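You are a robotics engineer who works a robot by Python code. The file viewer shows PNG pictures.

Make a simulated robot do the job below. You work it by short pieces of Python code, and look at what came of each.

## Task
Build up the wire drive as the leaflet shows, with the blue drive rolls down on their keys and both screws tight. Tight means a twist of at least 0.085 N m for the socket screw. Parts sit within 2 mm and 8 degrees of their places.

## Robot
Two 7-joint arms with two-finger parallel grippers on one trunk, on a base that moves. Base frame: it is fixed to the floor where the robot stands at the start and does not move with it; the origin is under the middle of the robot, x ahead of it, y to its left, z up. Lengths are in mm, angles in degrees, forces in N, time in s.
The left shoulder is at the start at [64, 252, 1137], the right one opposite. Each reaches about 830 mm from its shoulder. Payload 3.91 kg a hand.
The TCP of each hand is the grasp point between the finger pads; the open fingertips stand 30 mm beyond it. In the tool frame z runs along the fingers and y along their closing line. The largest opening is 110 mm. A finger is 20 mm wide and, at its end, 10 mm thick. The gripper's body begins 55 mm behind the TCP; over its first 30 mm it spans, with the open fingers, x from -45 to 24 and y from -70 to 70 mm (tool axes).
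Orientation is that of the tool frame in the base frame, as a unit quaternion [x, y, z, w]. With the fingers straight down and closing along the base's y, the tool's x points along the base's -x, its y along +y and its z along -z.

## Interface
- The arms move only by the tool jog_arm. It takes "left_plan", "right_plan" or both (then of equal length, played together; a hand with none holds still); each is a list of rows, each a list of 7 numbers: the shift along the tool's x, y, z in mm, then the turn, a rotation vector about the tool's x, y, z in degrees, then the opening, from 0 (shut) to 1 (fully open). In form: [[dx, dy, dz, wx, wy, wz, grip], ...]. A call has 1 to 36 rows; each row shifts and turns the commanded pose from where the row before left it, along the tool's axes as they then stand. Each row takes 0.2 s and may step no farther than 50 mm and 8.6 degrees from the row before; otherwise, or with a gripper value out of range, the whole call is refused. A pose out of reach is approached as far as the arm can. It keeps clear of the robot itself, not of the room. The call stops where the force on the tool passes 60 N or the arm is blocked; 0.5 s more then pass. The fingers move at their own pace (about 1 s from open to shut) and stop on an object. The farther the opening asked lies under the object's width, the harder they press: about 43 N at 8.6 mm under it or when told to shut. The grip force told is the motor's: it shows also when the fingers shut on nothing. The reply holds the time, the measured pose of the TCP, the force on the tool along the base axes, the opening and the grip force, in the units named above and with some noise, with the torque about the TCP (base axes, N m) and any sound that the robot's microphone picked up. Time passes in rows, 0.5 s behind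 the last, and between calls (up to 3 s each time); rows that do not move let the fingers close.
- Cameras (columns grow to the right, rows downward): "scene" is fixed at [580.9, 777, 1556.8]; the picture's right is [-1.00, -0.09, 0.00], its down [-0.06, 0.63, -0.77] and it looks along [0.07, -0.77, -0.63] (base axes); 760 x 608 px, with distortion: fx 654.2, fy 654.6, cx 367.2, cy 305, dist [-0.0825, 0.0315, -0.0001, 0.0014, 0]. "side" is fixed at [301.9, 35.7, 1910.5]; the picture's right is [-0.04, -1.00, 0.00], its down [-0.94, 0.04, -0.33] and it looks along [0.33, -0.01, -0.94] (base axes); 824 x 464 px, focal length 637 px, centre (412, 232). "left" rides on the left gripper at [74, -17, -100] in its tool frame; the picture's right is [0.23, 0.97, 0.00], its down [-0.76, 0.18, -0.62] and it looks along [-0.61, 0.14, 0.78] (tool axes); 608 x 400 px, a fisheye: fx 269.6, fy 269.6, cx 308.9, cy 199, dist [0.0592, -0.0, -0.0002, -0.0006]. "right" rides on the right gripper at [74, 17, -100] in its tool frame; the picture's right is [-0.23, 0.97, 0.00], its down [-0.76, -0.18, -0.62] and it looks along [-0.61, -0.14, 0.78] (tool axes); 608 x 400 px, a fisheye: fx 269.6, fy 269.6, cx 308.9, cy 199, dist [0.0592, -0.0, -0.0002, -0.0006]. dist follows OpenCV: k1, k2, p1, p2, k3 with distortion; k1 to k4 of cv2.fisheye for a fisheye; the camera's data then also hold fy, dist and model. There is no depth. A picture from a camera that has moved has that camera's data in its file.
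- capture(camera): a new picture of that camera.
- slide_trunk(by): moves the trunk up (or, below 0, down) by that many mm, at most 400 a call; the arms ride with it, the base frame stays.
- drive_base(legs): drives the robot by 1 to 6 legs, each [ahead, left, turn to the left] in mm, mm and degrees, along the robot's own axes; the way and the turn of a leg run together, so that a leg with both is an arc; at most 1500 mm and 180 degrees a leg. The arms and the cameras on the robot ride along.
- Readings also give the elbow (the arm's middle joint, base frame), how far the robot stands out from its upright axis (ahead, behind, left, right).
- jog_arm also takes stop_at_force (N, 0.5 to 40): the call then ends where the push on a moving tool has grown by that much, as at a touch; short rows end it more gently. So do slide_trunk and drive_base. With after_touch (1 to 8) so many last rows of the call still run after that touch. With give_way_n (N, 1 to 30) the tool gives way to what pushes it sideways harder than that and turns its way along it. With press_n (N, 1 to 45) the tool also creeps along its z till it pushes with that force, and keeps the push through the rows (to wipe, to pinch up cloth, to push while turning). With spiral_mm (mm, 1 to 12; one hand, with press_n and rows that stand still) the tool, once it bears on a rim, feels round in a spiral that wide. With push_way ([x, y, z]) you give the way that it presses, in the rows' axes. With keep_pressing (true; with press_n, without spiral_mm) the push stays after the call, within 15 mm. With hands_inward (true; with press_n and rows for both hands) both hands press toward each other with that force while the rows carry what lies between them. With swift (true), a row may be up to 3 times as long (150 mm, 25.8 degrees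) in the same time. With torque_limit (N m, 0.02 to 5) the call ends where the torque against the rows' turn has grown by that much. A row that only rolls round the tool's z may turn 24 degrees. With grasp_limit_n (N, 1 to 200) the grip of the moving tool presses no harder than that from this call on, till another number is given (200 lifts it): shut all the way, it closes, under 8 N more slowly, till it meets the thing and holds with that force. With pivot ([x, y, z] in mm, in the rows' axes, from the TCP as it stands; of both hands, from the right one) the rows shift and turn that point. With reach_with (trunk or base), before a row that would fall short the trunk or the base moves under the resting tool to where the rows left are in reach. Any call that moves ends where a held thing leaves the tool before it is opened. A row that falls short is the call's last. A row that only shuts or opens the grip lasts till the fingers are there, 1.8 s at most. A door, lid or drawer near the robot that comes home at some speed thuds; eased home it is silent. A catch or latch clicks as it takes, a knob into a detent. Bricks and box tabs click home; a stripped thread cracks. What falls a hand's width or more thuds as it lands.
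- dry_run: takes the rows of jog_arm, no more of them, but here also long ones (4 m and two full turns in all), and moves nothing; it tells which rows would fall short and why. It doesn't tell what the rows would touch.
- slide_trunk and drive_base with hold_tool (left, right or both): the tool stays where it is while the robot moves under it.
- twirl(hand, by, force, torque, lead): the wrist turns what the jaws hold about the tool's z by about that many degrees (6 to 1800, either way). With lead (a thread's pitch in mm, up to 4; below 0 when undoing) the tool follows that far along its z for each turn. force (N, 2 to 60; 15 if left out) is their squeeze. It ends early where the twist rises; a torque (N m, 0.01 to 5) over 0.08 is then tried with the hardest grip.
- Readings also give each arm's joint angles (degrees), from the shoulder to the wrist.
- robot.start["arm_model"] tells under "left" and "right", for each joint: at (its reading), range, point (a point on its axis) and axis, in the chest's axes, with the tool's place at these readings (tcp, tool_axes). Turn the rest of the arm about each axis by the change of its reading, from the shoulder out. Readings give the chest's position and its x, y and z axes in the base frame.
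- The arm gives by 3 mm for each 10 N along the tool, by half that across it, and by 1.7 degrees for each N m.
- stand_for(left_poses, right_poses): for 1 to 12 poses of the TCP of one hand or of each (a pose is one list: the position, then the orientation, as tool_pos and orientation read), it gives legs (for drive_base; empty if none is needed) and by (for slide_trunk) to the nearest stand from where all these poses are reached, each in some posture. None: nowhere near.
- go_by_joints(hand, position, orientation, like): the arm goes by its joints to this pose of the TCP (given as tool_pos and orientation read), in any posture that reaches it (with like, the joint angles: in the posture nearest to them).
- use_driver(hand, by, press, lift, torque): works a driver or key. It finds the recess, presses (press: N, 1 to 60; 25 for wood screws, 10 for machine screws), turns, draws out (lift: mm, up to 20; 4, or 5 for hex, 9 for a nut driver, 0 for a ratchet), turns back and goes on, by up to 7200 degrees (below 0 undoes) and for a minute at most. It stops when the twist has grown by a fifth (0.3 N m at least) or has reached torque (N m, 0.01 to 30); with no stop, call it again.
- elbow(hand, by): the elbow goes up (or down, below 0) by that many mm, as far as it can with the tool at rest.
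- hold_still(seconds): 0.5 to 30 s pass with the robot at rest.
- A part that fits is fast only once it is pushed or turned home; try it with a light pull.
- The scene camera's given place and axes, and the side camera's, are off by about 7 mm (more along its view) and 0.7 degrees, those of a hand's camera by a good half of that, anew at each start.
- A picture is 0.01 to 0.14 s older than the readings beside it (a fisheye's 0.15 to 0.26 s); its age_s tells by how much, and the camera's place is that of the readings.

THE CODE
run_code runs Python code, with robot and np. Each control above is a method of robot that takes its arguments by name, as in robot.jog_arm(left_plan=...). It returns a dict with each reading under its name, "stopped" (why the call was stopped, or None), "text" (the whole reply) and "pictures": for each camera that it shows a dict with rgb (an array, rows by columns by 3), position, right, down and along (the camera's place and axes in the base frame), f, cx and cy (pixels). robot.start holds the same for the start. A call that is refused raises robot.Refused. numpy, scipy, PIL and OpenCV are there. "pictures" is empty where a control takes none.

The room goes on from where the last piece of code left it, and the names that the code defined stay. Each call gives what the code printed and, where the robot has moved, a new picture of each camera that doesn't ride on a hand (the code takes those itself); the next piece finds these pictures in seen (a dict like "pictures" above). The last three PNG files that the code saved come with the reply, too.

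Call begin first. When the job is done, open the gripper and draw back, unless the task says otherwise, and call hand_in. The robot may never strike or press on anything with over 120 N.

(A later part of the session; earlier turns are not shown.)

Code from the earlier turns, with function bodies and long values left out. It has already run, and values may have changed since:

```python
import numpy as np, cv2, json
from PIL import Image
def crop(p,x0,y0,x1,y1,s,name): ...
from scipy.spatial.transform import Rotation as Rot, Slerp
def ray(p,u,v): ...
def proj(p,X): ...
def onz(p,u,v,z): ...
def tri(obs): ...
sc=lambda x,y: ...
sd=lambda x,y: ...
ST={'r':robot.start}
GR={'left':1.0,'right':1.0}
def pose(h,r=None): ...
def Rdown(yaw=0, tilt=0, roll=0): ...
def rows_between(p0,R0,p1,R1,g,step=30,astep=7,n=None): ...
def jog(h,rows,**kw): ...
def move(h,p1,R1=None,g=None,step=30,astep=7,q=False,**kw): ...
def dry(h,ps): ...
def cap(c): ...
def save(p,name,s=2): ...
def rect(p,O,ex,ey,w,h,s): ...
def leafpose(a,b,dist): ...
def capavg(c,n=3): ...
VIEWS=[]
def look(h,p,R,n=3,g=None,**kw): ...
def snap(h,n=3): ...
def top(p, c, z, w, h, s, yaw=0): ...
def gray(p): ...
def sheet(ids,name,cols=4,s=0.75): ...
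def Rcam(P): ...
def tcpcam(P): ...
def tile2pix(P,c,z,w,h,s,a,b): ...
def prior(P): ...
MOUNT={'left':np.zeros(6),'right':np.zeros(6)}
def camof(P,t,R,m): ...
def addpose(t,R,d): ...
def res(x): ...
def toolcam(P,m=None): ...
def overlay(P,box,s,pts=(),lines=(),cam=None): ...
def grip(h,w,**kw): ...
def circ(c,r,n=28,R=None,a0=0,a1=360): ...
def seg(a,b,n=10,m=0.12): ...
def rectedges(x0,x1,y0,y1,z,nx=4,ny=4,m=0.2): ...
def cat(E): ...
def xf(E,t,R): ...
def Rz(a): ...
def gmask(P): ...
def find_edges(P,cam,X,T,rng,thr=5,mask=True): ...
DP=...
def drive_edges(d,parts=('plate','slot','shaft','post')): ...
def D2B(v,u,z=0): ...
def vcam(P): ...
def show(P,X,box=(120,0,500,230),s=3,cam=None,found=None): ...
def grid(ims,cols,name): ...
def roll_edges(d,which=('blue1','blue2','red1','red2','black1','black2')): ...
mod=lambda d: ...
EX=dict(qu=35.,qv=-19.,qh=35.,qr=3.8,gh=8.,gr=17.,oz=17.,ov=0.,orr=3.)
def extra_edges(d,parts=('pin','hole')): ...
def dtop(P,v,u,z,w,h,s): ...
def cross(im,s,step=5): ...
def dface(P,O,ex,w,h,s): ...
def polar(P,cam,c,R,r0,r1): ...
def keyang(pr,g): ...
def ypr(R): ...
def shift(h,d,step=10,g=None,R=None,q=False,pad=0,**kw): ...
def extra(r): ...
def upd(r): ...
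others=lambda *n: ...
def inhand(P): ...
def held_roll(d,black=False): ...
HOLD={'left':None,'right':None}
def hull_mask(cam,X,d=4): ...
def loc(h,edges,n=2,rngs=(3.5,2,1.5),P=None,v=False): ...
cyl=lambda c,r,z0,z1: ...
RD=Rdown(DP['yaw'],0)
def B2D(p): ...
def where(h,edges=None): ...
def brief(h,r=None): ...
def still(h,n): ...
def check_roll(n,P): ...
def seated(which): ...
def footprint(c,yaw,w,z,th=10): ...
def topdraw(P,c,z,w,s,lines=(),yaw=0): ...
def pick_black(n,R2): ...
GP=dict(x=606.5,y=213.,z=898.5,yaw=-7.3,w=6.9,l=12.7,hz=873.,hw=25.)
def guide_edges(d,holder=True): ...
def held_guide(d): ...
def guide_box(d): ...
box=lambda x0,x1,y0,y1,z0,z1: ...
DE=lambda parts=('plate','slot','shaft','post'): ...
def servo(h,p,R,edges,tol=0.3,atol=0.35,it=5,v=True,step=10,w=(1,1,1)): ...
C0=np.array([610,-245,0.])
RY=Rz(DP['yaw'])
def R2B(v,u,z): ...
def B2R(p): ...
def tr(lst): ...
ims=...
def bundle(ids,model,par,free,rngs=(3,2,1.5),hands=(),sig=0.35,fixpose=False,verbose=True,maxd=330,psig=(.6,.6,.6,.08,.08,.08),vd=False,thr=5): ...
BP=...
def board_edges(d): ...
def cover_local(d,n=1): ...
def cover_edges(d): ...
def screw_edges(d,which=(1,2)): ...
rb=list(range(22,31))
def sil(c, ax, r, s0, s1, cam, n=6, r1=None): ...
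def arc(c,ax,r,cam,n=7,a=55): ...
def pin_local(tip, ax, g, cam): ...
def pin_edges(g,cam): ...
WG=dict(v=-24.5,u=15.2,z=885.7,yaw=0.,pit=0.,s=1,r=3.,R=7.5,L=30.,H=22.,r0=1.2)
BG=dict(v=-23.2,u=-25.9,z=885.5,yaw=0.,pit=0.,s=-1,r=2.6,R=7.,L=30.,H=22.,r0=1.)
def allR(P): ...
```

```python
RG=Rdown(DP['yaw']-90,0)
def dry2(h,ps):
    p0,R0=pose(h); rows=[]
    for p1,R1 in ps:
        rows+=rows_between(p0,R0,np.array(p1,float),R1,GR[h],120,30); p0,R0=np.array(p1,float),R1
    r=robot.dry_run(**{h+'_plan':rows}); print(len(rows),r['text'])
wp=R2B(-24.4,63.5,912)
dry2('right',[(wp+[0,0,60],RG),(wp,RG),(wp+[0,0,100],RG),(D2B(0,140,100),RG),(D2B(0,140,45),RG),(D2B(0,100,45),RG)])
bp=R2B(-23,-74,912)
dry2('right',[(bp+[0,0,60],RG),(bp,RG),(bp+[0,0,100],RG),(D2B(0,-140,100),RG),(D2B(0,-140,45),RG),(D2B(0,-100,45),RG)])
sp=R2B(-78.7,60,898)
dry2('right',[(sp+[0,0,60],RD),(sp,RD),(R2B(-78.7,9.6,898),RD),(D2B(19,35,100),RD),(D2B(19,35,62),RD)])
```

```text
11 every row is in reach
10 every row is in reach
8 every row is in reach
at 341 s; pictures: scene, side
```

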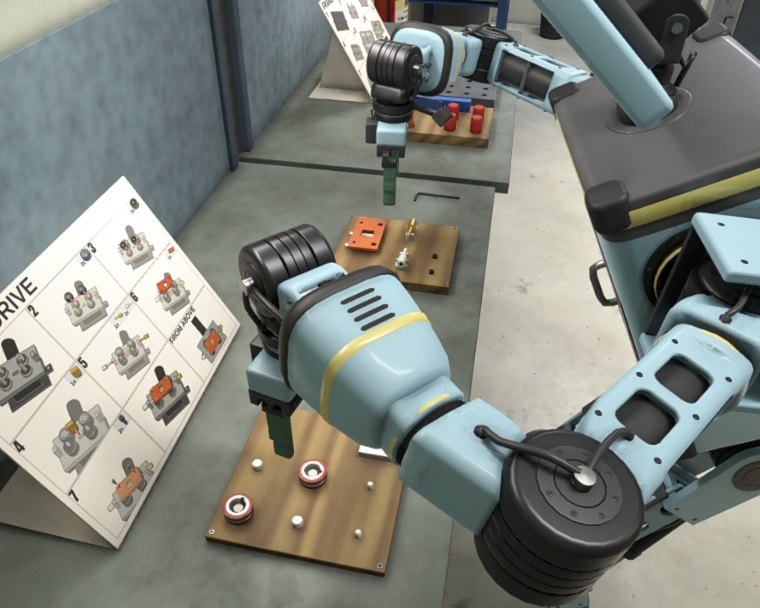

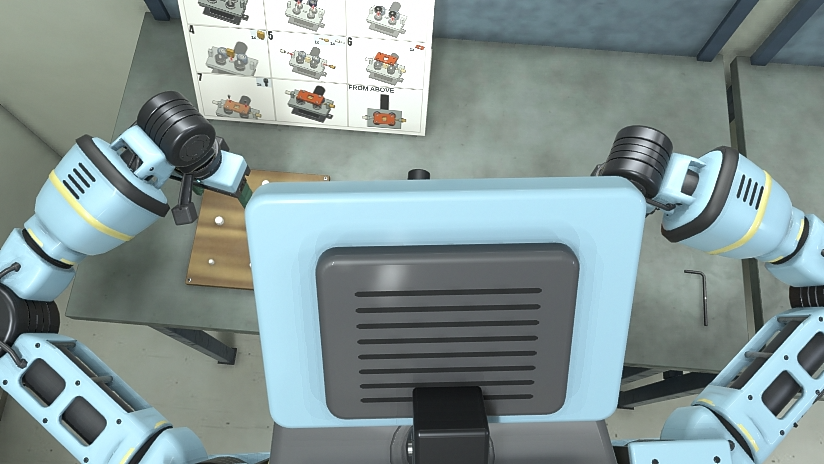

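```python
move('left',[640,400,1040],Rdown(-10,0),q=True)
RE=lambda:cat([board_edges(BP)]+([cover_edges(BP)] if 'cover' in ONR else []))
ONR=['cover','white','brass',1,2]
cid=[]
grip('right',60)
for p,yaw,tilt in [(R2B(-15,-60,945),0,12),(R2B(-15,50,945),0,12),(R2B(-25,60,940),-50,0),(R2B(-24,63,935),-90,0),(R2B(-23,-74,940),-90,0),(R2B(-23,-74,940),-50,10)]:
    move('right',p,Rdown(DP['yaw']+yaw,tilt),q=True); P=loc('right',RE()); cid.append(P['id']); print(P['id'],P['nf'],P['est'][0]-p)
for g in(WG,BG): bundle(rb+cid,pin_edges,g,['v','u','z','yaw','pit','r','R','L','H'],fixpose=True,vd=True,rngs=(2,1.5))
def rtop(P,v,u,z,w,h,s): return top(vcam(P),R2B(v,u,0),z,w,h,s,DP['yaw'])
def rface(P,O,w,h,s):
    ex=RY.apply([0,-1,0]); ey=np.array([0,0,-1.]); return rect(vcam(P),O-ex*w/2-ey*h/2,ex,ey,w,h,s)
grid([cross(rface(VIEWS[i],R2B(v,u,885.5),60,44,9),9) for i,v,u in[(cid[1],-34,45.5),(30,-34,45.5),(24,-34,45.5),(cid[0],-33,-56),(30,-33,-56),(23,-33,-56)]]+[cross(rtop(VIEWS[i],v,u,885.5,60,44,9),9) for i,v,u in[(22,-24.4,45.5),(cid[3],-24.4,45.5),(cid[2],-24.4,45.5),(28,-23,-56),(cid[4],-23,-56),(29,-23,-56)]],3,'a.png')
ims=[]
for w in (30,0):
    grip('right',w); P=snap('right'); o=ST['r']['right_opening']/2
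    ims.append(overlay(P,(220,90,400,270),4,lines=[[(10,s*o,-20),(10,s*o,30),(-10,s*o,30),(-10,s*o,-20)] for s in(1,-1)],cam=toolcam(P)))
grid(ims,2,'b.png'); grip('right',30)
```

```text
140 127 [-1.36  2.17 -0.6 ]
141 120 [-1.26  0.28 -0.89]
142 74 [-0.03 -1.05 -0.61]
143 59 [ 1.24  0.76 -1.48]
144 108 [ 0.79  1.4  -1.26]
145 138 [-0.59 -1.73  0.59]
n 590 median |r| px 0.309 v=-24.21(0.08) u=15.34(0.32) z=886.38(0.19) yaw=-0.22(0.15) pit=-1.82(0.30) r=2.58(0.04) R=7.27(0.05) L=30.26(0.33) H=22.17(0.10)
n 565 median |r| px 0.264 v=-23.09(0.11) u=-27.33(0.43) z=884.27(0.22) yaw=0.57(0.18) pit=0.98(0.39) r=2.51(0.04) R=7.41(0.04) L=28.56(0.43) H=21.37(0.13)
at 360 s; pictures: scene, side, a.png, b.png
```

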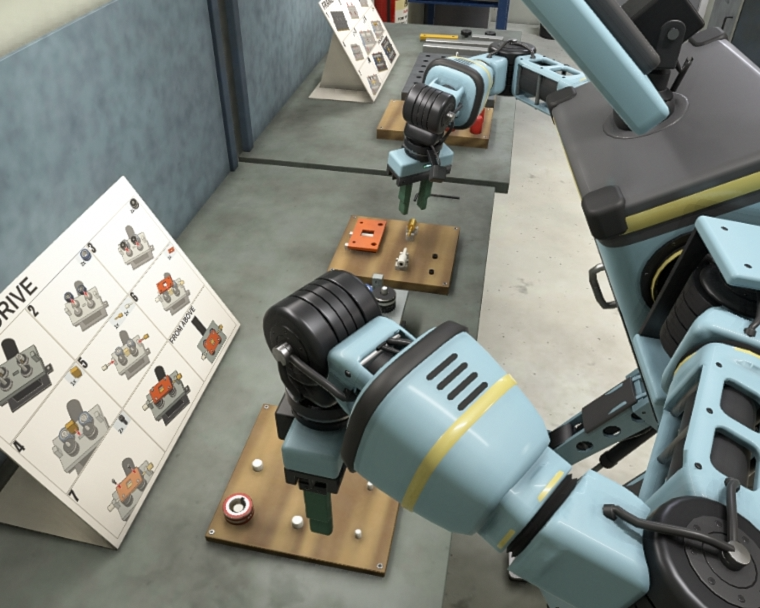

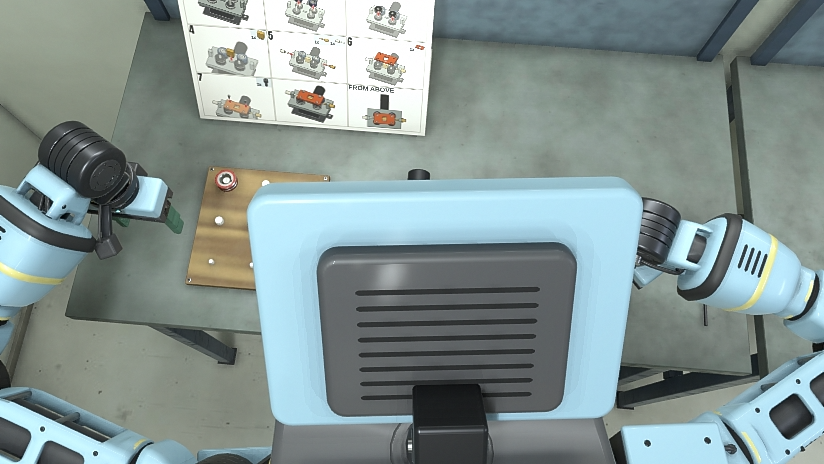

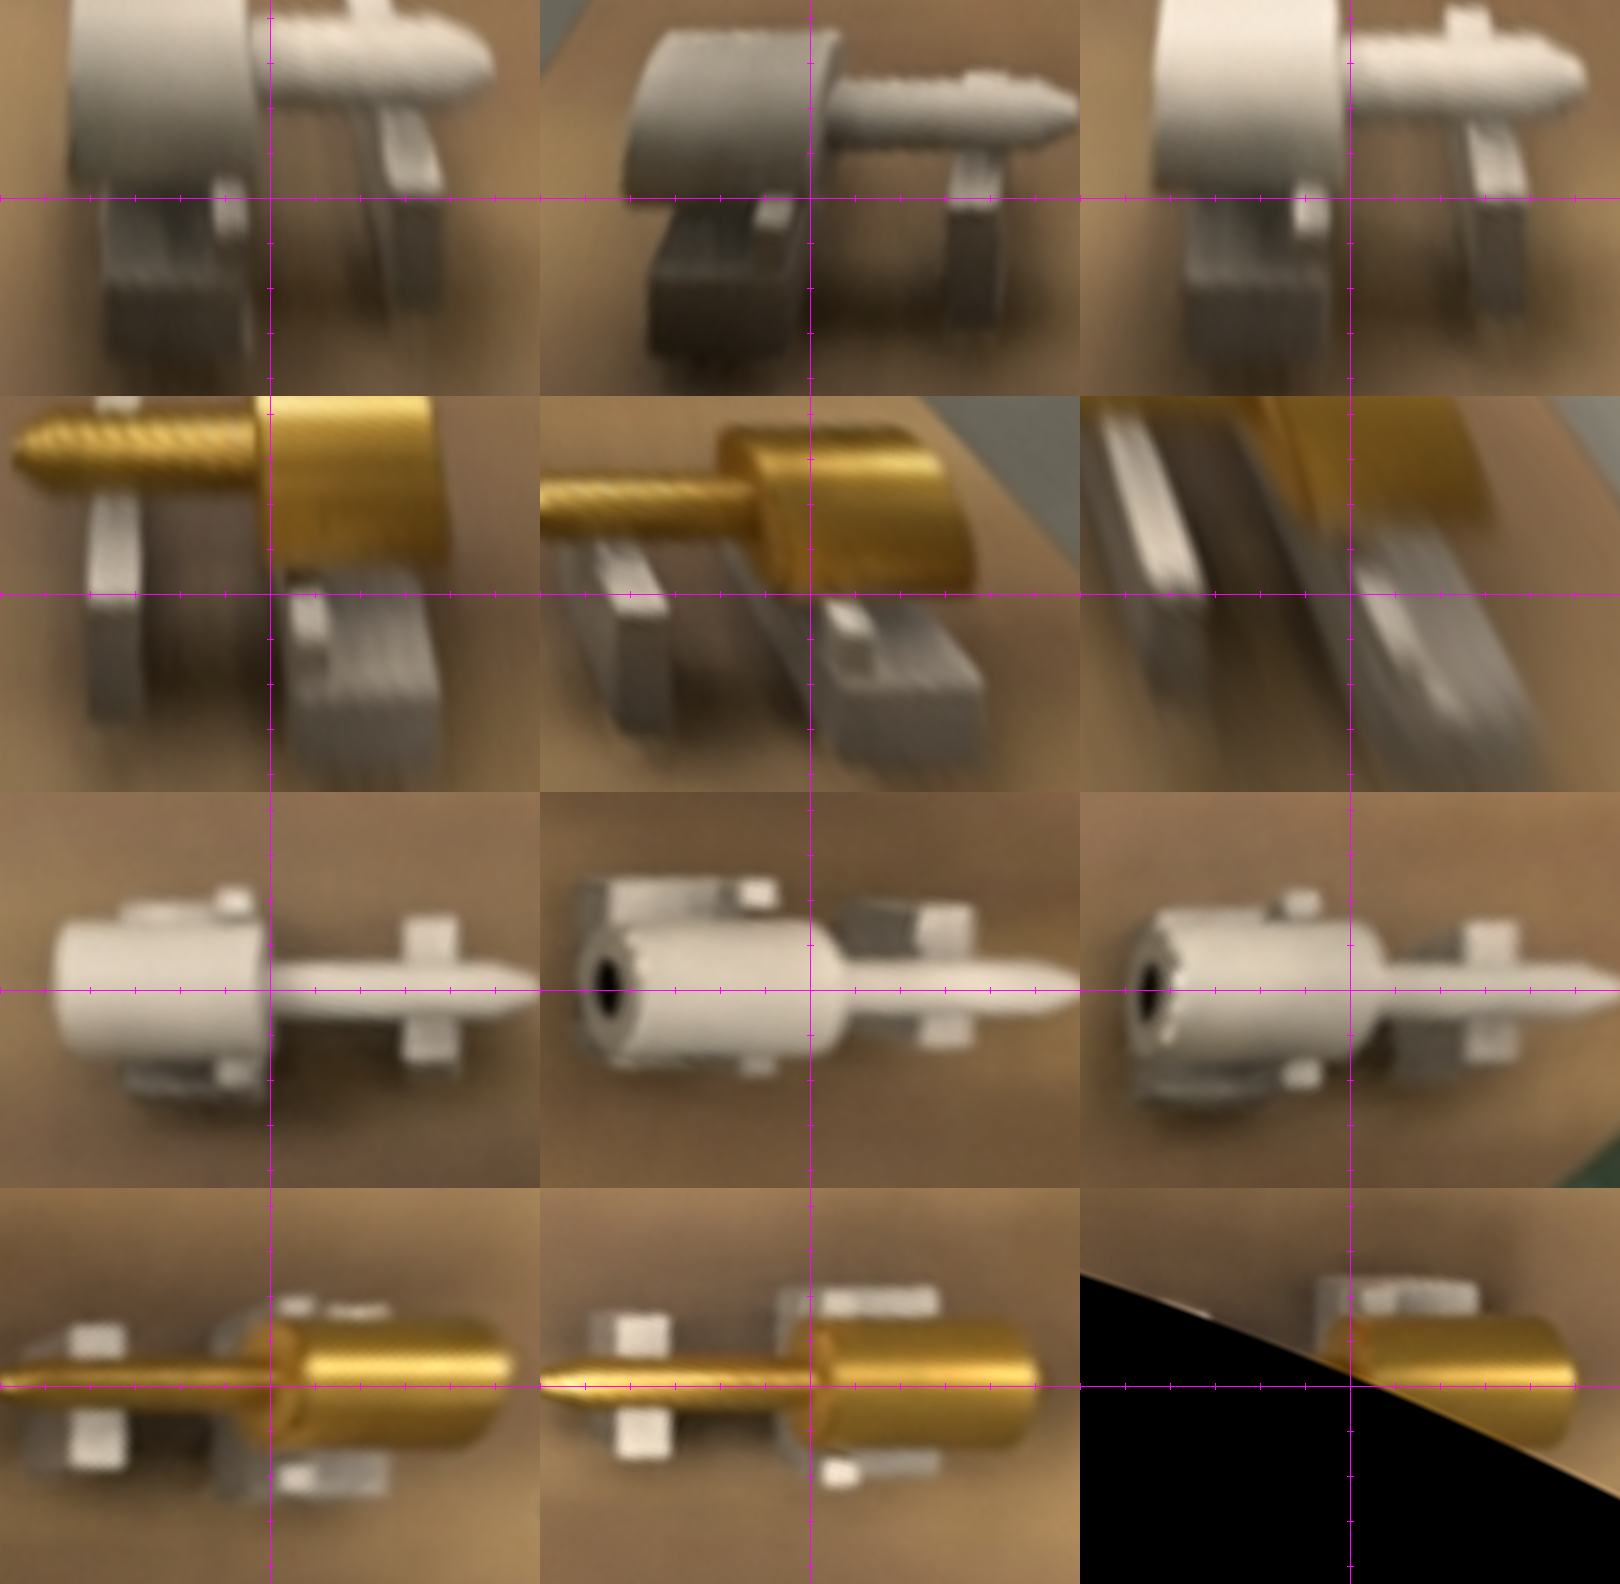

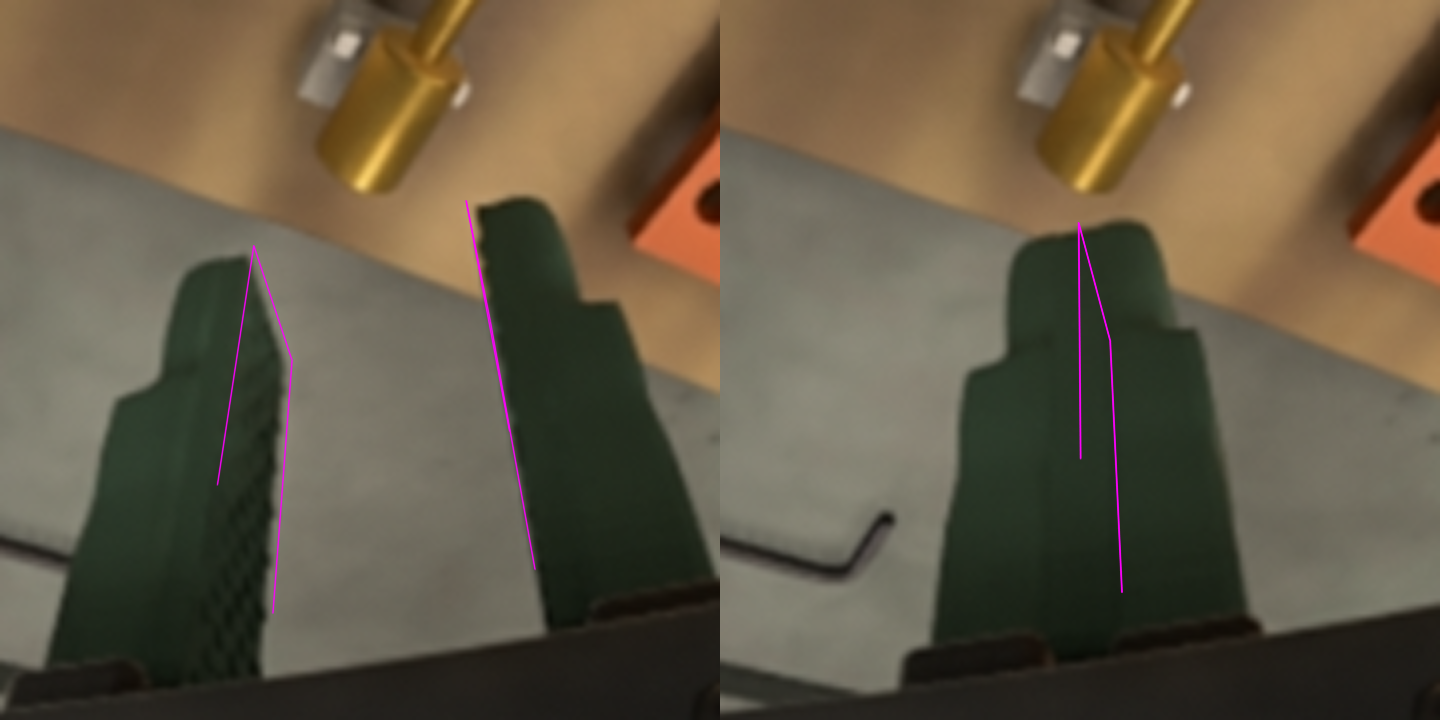

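```python
def RE2(P0): 
    return RE()
def check_pin(g,P):
    d=dict(g); F=bundle([P['id']],pin_edges,d,['v','u'],fixpose=True,vd=True,rngs=(2.5,1.5)); return np.hypot(d['v']-g['v'],d['u']-g['u'])<1.2 and len(F[0][0])>25
gp=R2B(-22.8,-73.8,909.5); RB=Rdown(DP['yaw']-90+0.4,0)
move('right',gp+[0,0,28],RB,g=26/110,q=True)
P=servo('right',gp+[0,0,20],RB,RE(),tol=0.7,it=3); assert check_pin(BG,P)
r=shift('right',gp+[0,0,0.5]-P['est'][0],step=4,stop_at_force=5); assert not r['stopped']
P=servo('right',gp,RB,RE(),tol=0.4,it=4); im1=show(P,allR(P)[0],s=4,box=(200,20,420,220)); assert check_pin(BG,P)
grip('right',0,grasp_limit_n=35); brief('right')
P=loc('right',RE()); tG,QG=P['est']; print('grip pose',B2R(tG),ypr(QG)); PG=P
r=shift('right',[0,0,15],step=2.5,stop_at_force=8)
r=shift('right',[0,0,45],step=10); ONR.remove('brass')
P=snap('right'); Q=inhand(P)
def held_pin(g,cam):
    ax=Rot.from_euler('yz',[g['pit'],g['yaw']],degrees=True).apply([-g['s'],0,0])
    return pin_local(np.array([g['x'],g['y'],g['z']])-ax*48,ax,g,cam)
HB=dict(x=0.,y=0.,z=tG[2]-885.,pit=0.,yaw=0.,s=1,r=2.55,R=7.4,L=30.,H=21.4,r0=1.)
bundle([Q['id']],held_pin,HB,['x','y','yaw'],fixpose=True,vd=True,rngs=(2.5,1.5))
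Image.fromarray(np.hstack([im1,show(Q,held_pin(HB,vcam(Q)['position'])[0],s=4,box=(200,20,420,220))])).save('a.png')
```

```text
view 149 it 1 n 101 err [ 0.32 -0.41 -0.56] [-0.25 -0.2  -0.11] est-prior [-0.34  1.47 -1.02]
n 34 median |r| px 0.226 v=-23.23(0.09) u=-27.51(0.21)
right t 364.6 p [ 579.2 -316.1  911.9] ypr [-97.13  -0.15  -0.17] F [0.4, 0.5, 0.4]  M [0.02, 0.0, 0.0] open 26.4 gf 0.0
 view 152 it 2 n 105 err [-0.12  0.3  -0.12] [-0.18  0.26 -0.13] est-prior [ 0.37  0.72 -0.08]
n 43 median |r| px 0.251 v=-23.14(0.08) u=-27.41(0.16)
right t 368.3 p [ 578.4 -315.5  909. ] ypr [-97.13   0.3    0.34] F [-0.9, -0.9, 0.3] [-0.1, -0.04, 0.15] M [0.0, 0.0, 0.02] open 13.6 gf 32.6
grip pose [-22.83 -73.62 908.86] [-97.11   0.22   0.29]
right t 370.4 p [ 578.3 -315.9  925.2] ypr [-97.13   0.14   0.33] F [-0.6, 0.7, -0.3]  M [0.0, 0.0, -0.01] open 13.6 gf 32.8
right t 371.8 p [ 578.5 -314.8  970. ] ypr [-97.22   0.3    0.34] F [-1.3, -0.2, -0.6]  M [0.01, 0.04, 0.03] open 13.6 gf 33.0
n 33 median |r| px 0.568 x=0.44(0.22) y=-0.15(0.29) yaw=0.28(0.60)
at 372 s; pictures: scene, side, a.png
```

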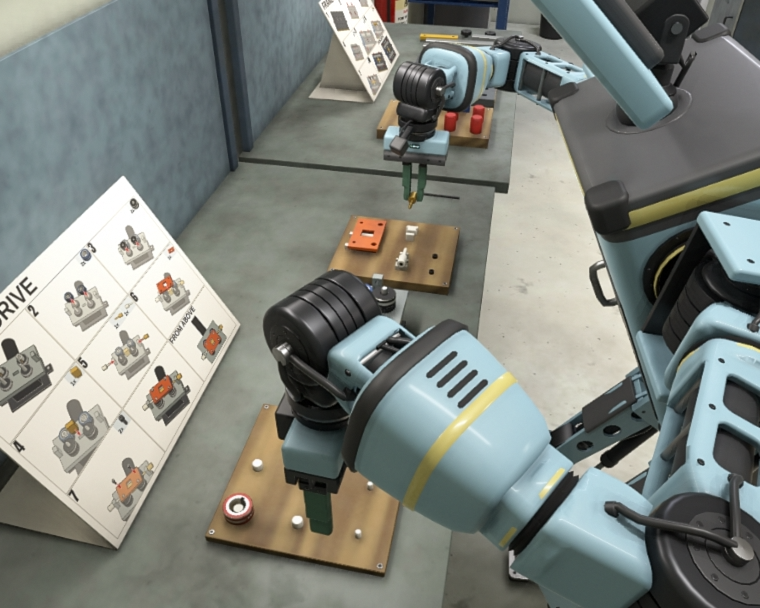

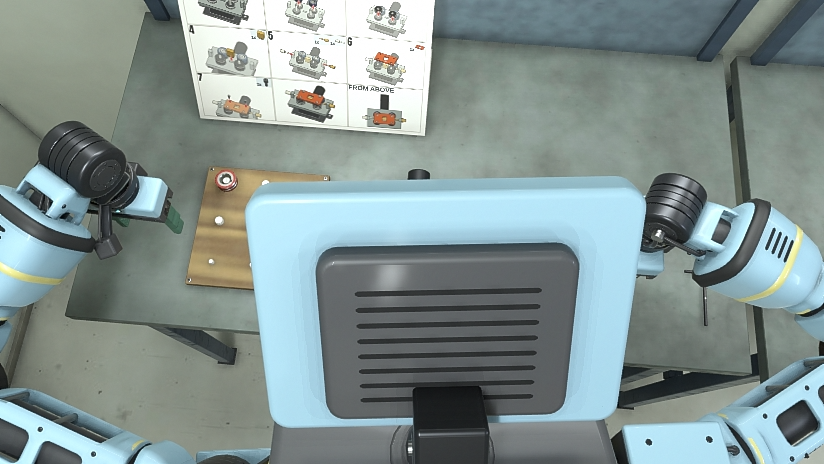

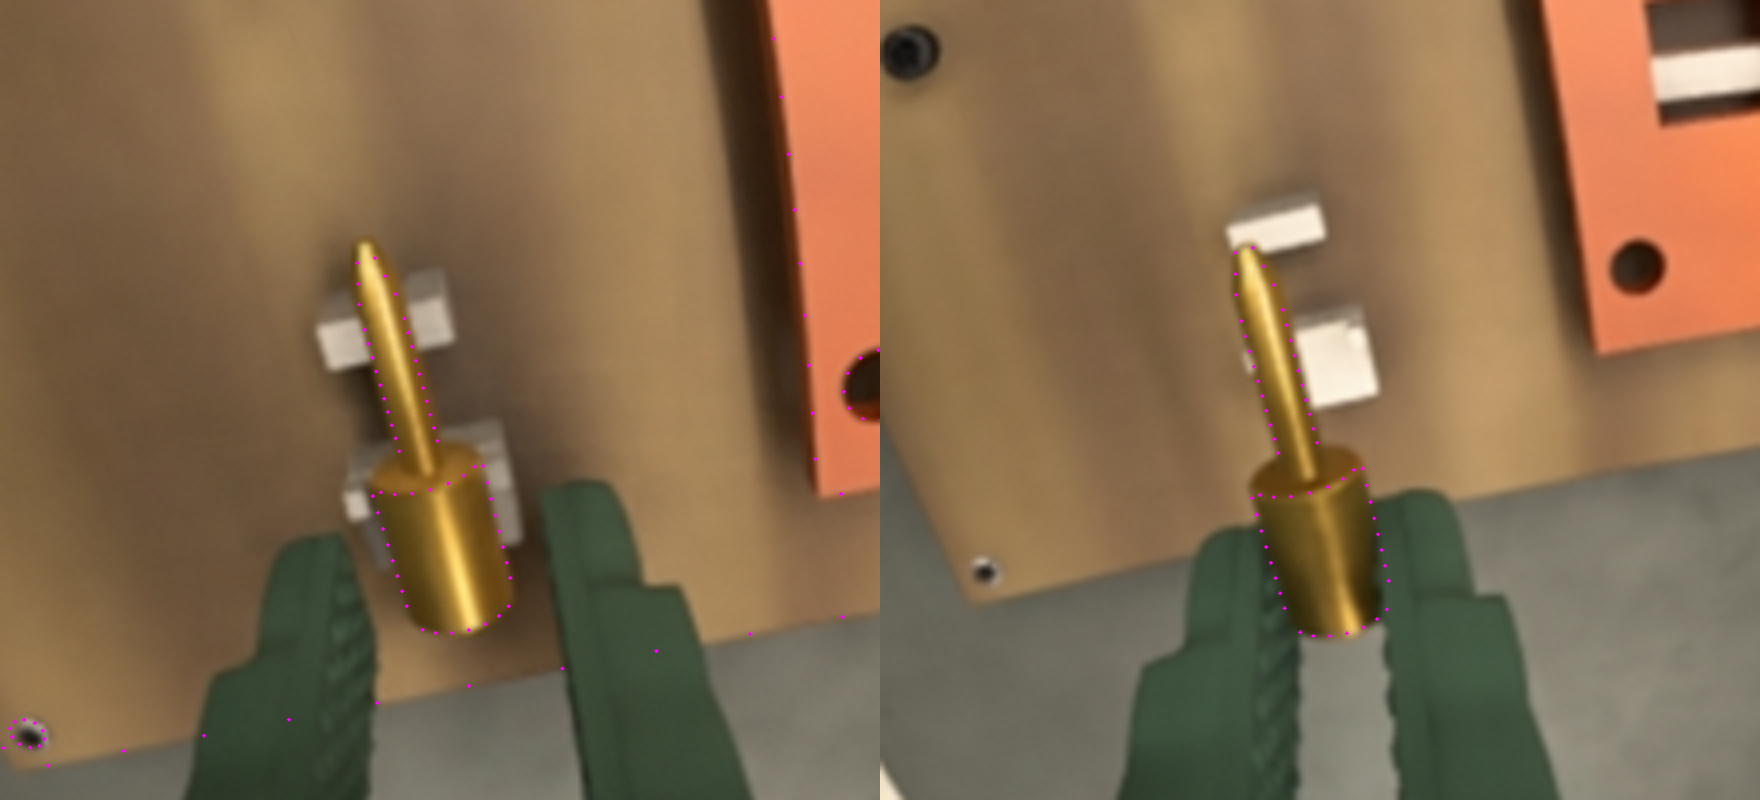

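```python
HOLD['right']=[box(-4,19,-7.5,7.5,16,32),box(18,49,-3,3,21,27)]
def block_top(): return xf(cat(rectedges(-GP['w'],GP['w'],-GP['l'],GP['l'],25.9,4,6)),D2B(0,0),RY)
DE=lambda parts=('plate','shaft','post'):cat([drive_edges(DP,parts),extra_edges(EX,('pin',)),seated([(1,1),(1,-1)])])
tipB=np.array([48.4,0.05,23.95]); RG=Rdown(DP['yaw']-90,0)
tg=D2B(0,-86,18.1)-RG.apply(tipB); print(B2D(tg))
shift('right',[0,0,25],step=20,q=True)
move('right',tg+RY.apply([0,-8,42]),RG,step=25,q=True)
P=where('right')
r=shift('right',tg+RY.apply([0,-5,0])-P['est'][0],step=5,stop_at_force=5); assert not r['stopped']
P=servo('right',tg,RG,DE(),tol=0.35,atol=0.3,it=6,v=2)
Image.fromarray(show(P,DE()[0],s=4,found=P['F'][1])).save('a.png')
```

```text
[  -0.05 -134.4    42.05]
  view 156 n 35 TCP in drive [  -2.07 -142.02   83.23] ypr [-90.14   0.01  -0.11] meanF [-0.11, -0.22, -0.56] M [0.03, -0.02, 0.0]
right t 378.0 p [ 622.6 -129.4  951.4] ypr [-97.54   0.01  -0.16] F [0.7, 0.6, -1.3]  M [0.01, -0.01, -0.06] open 13.6 gf 32.9
 view 157 it 0 n 37 err [-0.62  3.54  0.36] [-0.14  0.03 -0.18] est-prior [0.82 0.7  0.35]
 view 158 it 1 n 35 err [-0.35 -0.11 -0.64] [-0.12 -0.01 -0.14] est-prior [1.1  0.21 0.31]
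 view 159 it 2 n 35 err [-0.34 -0.04 -0.61] [-0.13 -0.01 -0.14] est-prior [1.11 0.18 0.32]
 view 160 it 3 n 35 err [-0.34 -0.06 -0.62] [-0.12 -0.01 -0.14] est-prior [1.1  0.21 0.34]
 view 161 it 4 n 36 err [ 0.62  1.08 -0.51] [-0.14  0.06 -0.16] est-prior [1.21 0.87 0.18]
 view 162 it 5 n 36 err [ 0.59  0.36 -0.12] [-0.1   0.12  0.38] est-prior [1.27 1.13 0.02]
 view 163 it 6 n 35 err [-0.46  0.38  0.13] [-0.13  0.02  0.37] est-prior [0.63 0.81 0.2 ]
at 385 s; pictures: scene, side, a.png
```

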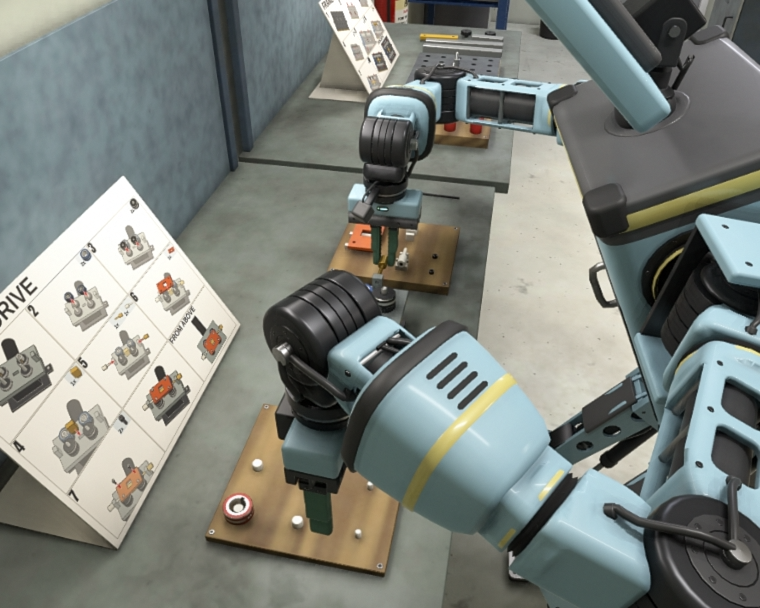

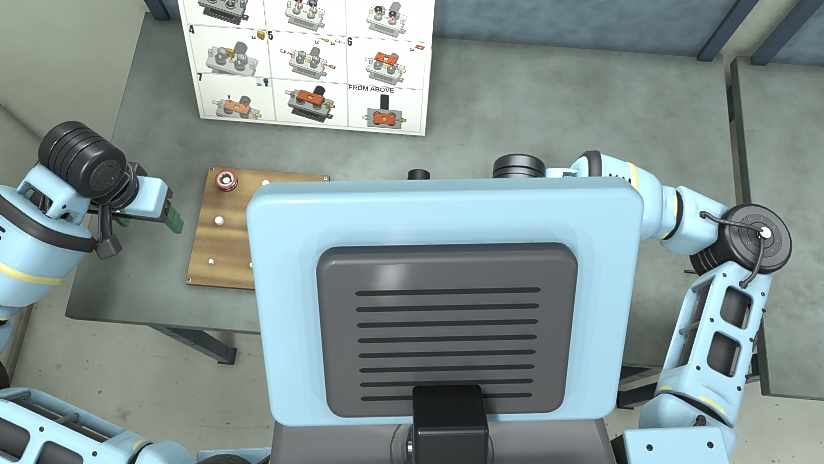

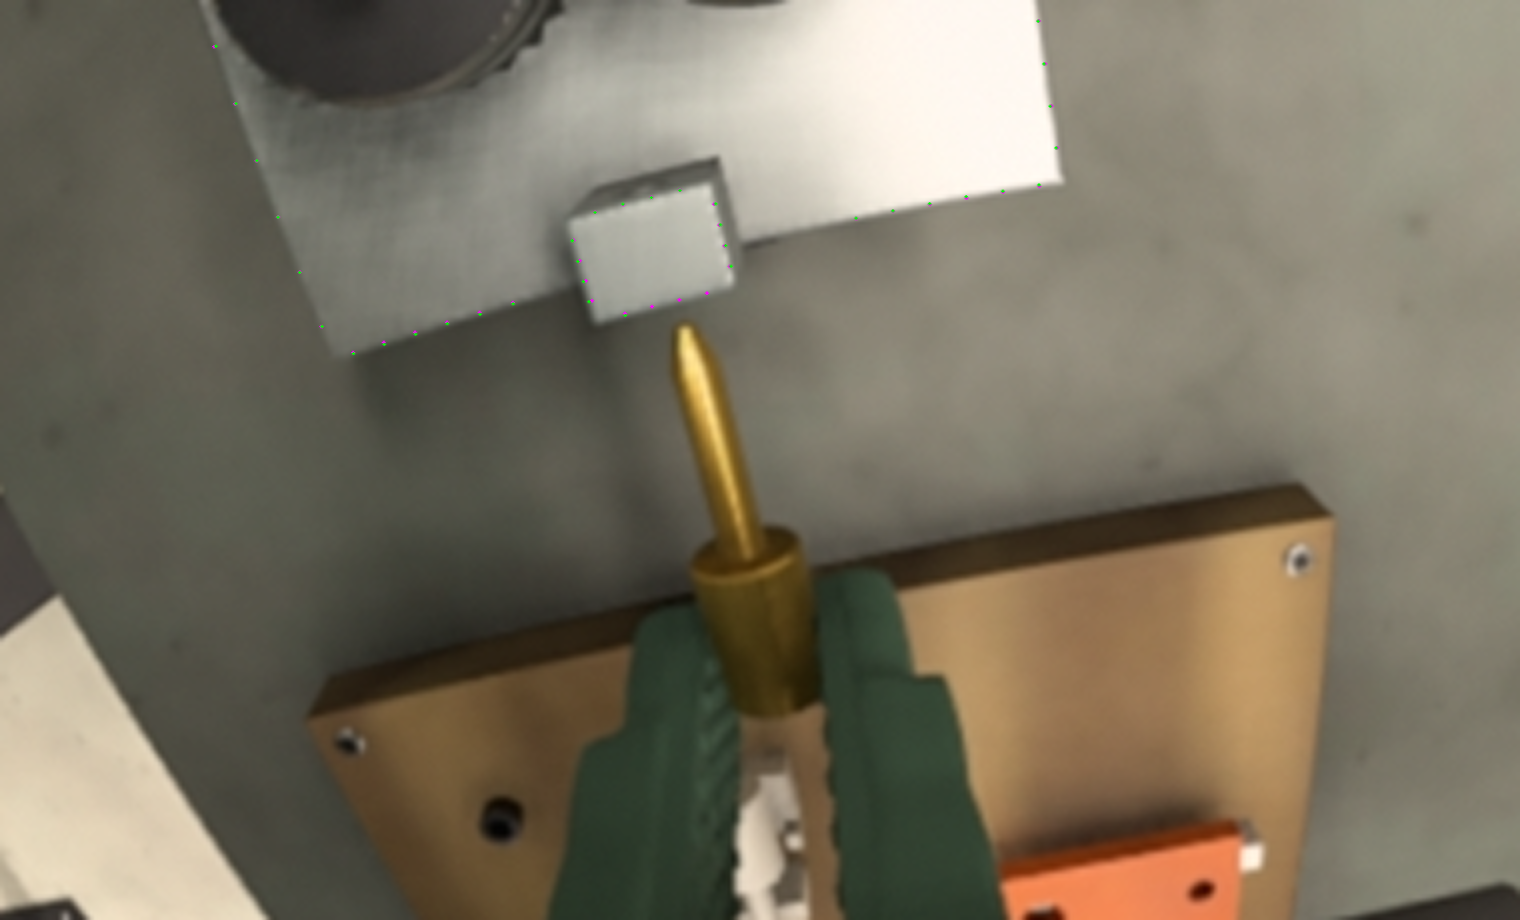

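```python
r=shift('right',RY.apply([0,15,0]),step=1.,stop_at_force=5); P=where('right')
if not r['stopped']:
    r=shift('right',RY.apply([0,22,0]),step=1.,stop_at_force=6); P=where('right')
Image.fromarray(show(P,None,s=4)).save('a.png')
```

```text
right t 388.3 p [ 621.9 -110.6  951.4] ypr [-96.97   0.01  -0.16] F [0.7, 0.4, -0.8]  M [0.0, 0.04, -0.01] open 13.5 gf 32.4
  view 164 n 62 TCP in drive [  -0.17 -119.61   42.22] ypr [-89.62   0.01  -0.11] meanF [0.12, 0.25, -0.34] M [-0.02, 0.04, 0.04]
   >> 394.2 ['heard: snap', "stopped in row 23 (right hand): the force on the tool changed by as much as was asked; the commanded pose now lies on the row's line, as far along as the tool got"]
right t 394.2 p [625.8 -92.9 951.7] ypr [-97.38   0.14   0.33] F [-1.5, -1.2, -0.1]  M [-0.05, 0.01, 0.0] open 13.5 gf 32.4
  view 165 n 98 TCP in drive [  -0.04 -100.36   42.1 ] ypr [-89.95   0.11   0.27] meanF [-0.91, -0.78, -0.65] M [-0.07, -0.03, 0.06]
at 395 s; pictures: scene, side, a.png
```

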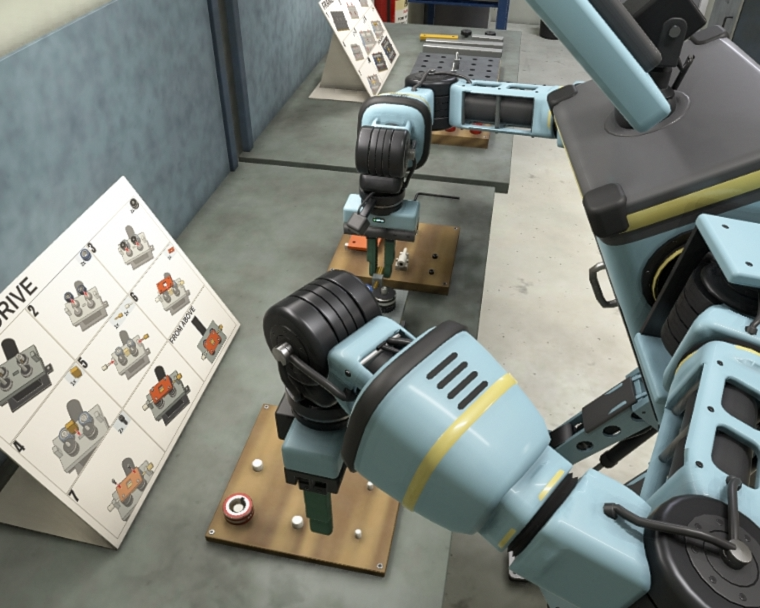

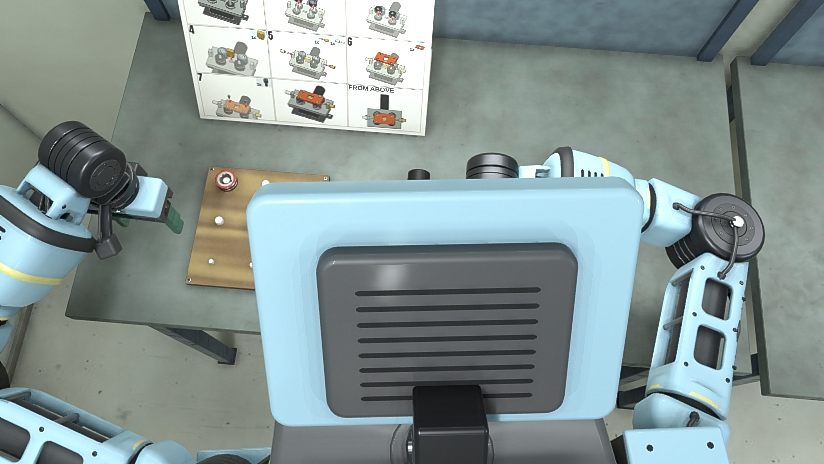

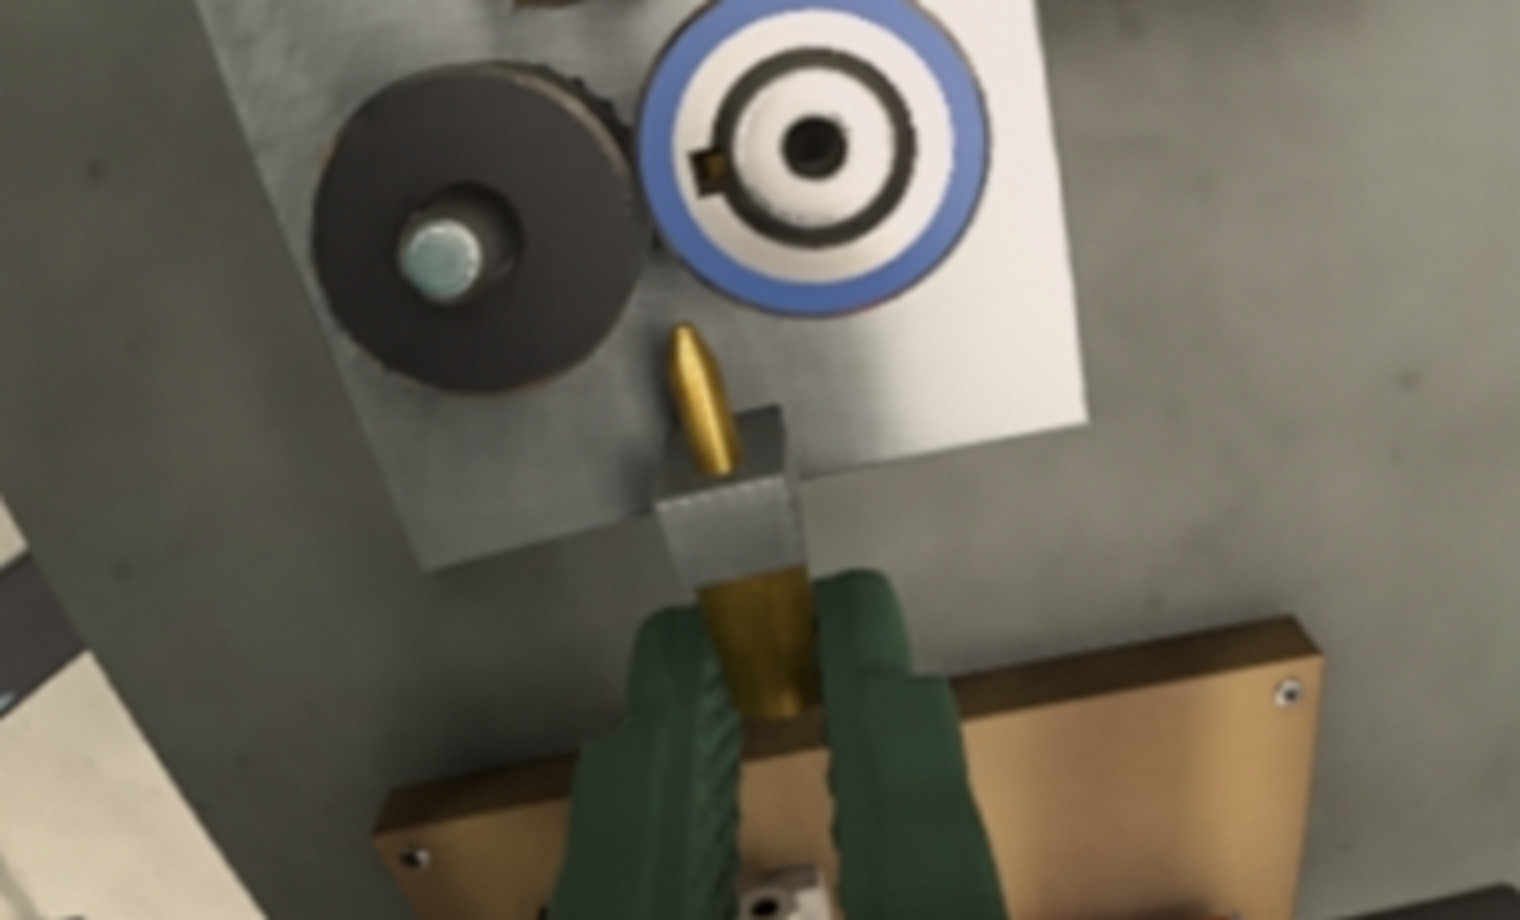

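```python
grip('right',26); HOLD['right']=None
shift('right',[0,0,25],step=5,q=True); P=where('right'); im0=show(P,None,s=4,box=(200,20,420,220))
shift('right',[0,0,35],step=20,q=True)
gp=R2B(-24.1,45.6+18,909.5); RW=Rdown(DP['yaw']-90,0)
move('right',gp+[0,0,90],RW,q=True)
move('right',gp+[0,0,32],RW,step=15,q=True)
P=servo('right',gp+[0,0,20],RW,RE(),tol=0.7,it=3); print(check_pin(WG,P))
Image.fromarray(np.hstack([im0,show(P,allR(P)[0],s=4,box=(200,20,420,220))])).save('a.png')
```

```text
view 166 n 116 TCP in drive [   0.82 -100.13   67.09] ypr [-89.99   0.14   0.29] meanF [-0.13, 0.25, -0.24] M [-0.01, 0.02, 0.01]
 view 169 it 2 n 81 err [ 0.1  -0.03 -0.01] [ 0.12  0.08 -0.15] est-prior [-0.7   1.42 -1.38]
n 50 median |r| px 0.339 v=-24.19(0.09) u=15.57(0.18)
True
at 404 s; pictures: scene, side, a.png
```

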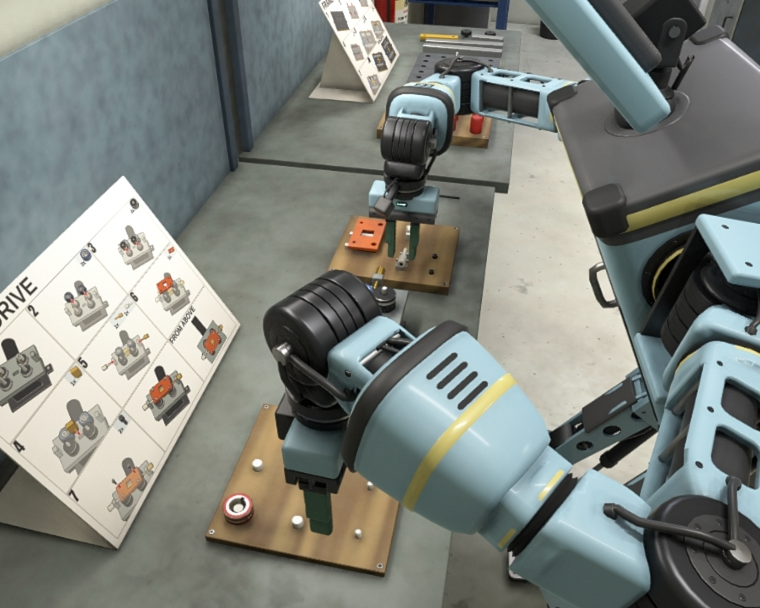

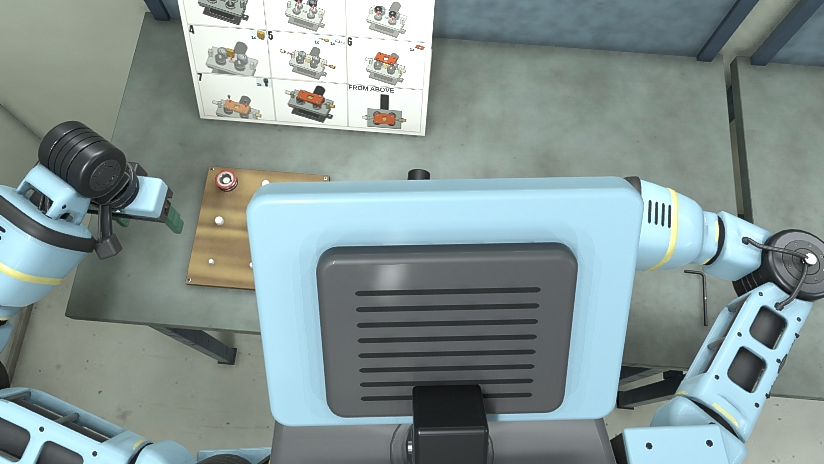

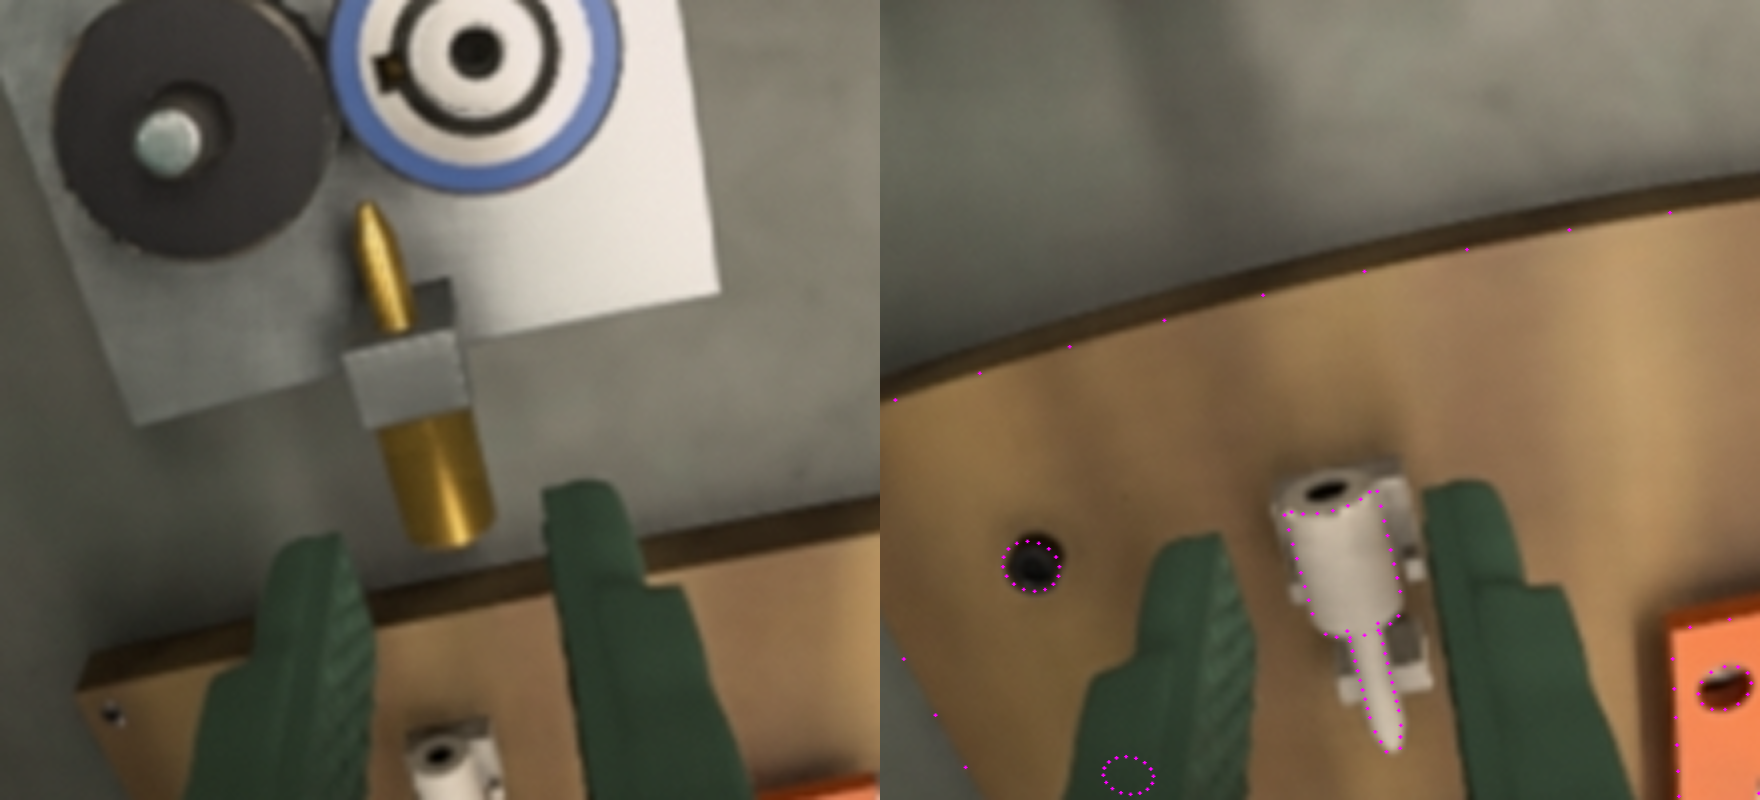

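```python
r=shift('right',gp+[0,0,0.5]-P['est'][0],step=4,stop_at_force=5); assert not r['stopped']
P=servo('right',gp,RW,RE(),tol=0.4,it=4); im1=show(P,allR(P)[0],s=4,box=(200,40,420,240)); assert check_pin(WG,P)
grip('right',0,grasp_limit_n=30); brief('right')
P=loc('right',RE()); tG,QG=P['est']; print('grip pose',B2R(tG),ypr(QG)); PG=P
r=shift('right',[0,0,15],step=2.5,stop_at_force=8)
r=shift('right',[0,0,45],step=10); ONR.remove('white')
P=snap('right'); Q=inhand(P); Q['mask']=np.zeros((400,608),bool)
HW=dict(x=0.,y=0.,z=tG[2]-885.,pit=0.,yaw=0.,s=-1,r=2.6,R=7.3,L=30.2,H=22.1,r0=1.2)
bundle([Q['id']],held_pin,HW,['x','y','yaw'],fixpose=True,vd=True,rngs=(2.5,1.5))
Image.fromarray(np.hstack([im1,show(Q,held_pin(HW,vcam(Q)['position'])[0],s=4,box=(200,40,420,240))])).save('a.png')
Image.fromarray(np.hstack([show(PG,None,s=6,box=(260,120,380,240)),show(Q,None,s=6,box=(260,120,380,240))])).save('b.png')
```

```text
right t 405.2 p [ 595.3 -181.3  911.2] ypr [-97.7    0.15   0.17] F [0.1, -0.2, 0.6]  M [0.0, 0.0, -0.03] open 26.4 gf 0.0
 view 171 it 1 n 67 err [ 0.24 -0.01  0.02] [ 0.16  0.13 -0.15] est-prior [ 0.49  0.93 -0.19]
n 49 median |r| px 0.258 v=-24.12(0.08) u=15.65(0.17)
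right t 407.8 p [ 593.9 -180.2  909.4] ypr [-97.7    0.15   0.17] F [0.2, 0.3, 0.1] [-0.25, 0.09, 0.02] M [-0.01, -0.02, 0.03] open 13.5 gf 26.9
grip pose [-24.18  63.5  909.48] [-97.62   0.13   0.17]
right t 410.0 p [ 593.7 -180.6  924.5] ypr [-97.7    0.06   0.25] F [-0.3, -1.2, 0.4]  M [0.0, 0.0, 0.02] open 13.5 gf 26.1
right t 411.4 p [ 592.8 -179.7  970. ] ypr [-97.7    0.06   0.25] F [0.0, -0.2, 0.3]  M [-0.02, 0.04, 0.01] open 13.5 gf 26.7
n 36 median |r| px 0.221 x=0.15(0.20) y=0.48(0.16) yaw=0.63(0.39)
at 412 s; pictures: scene, side, a.png, b.png
```

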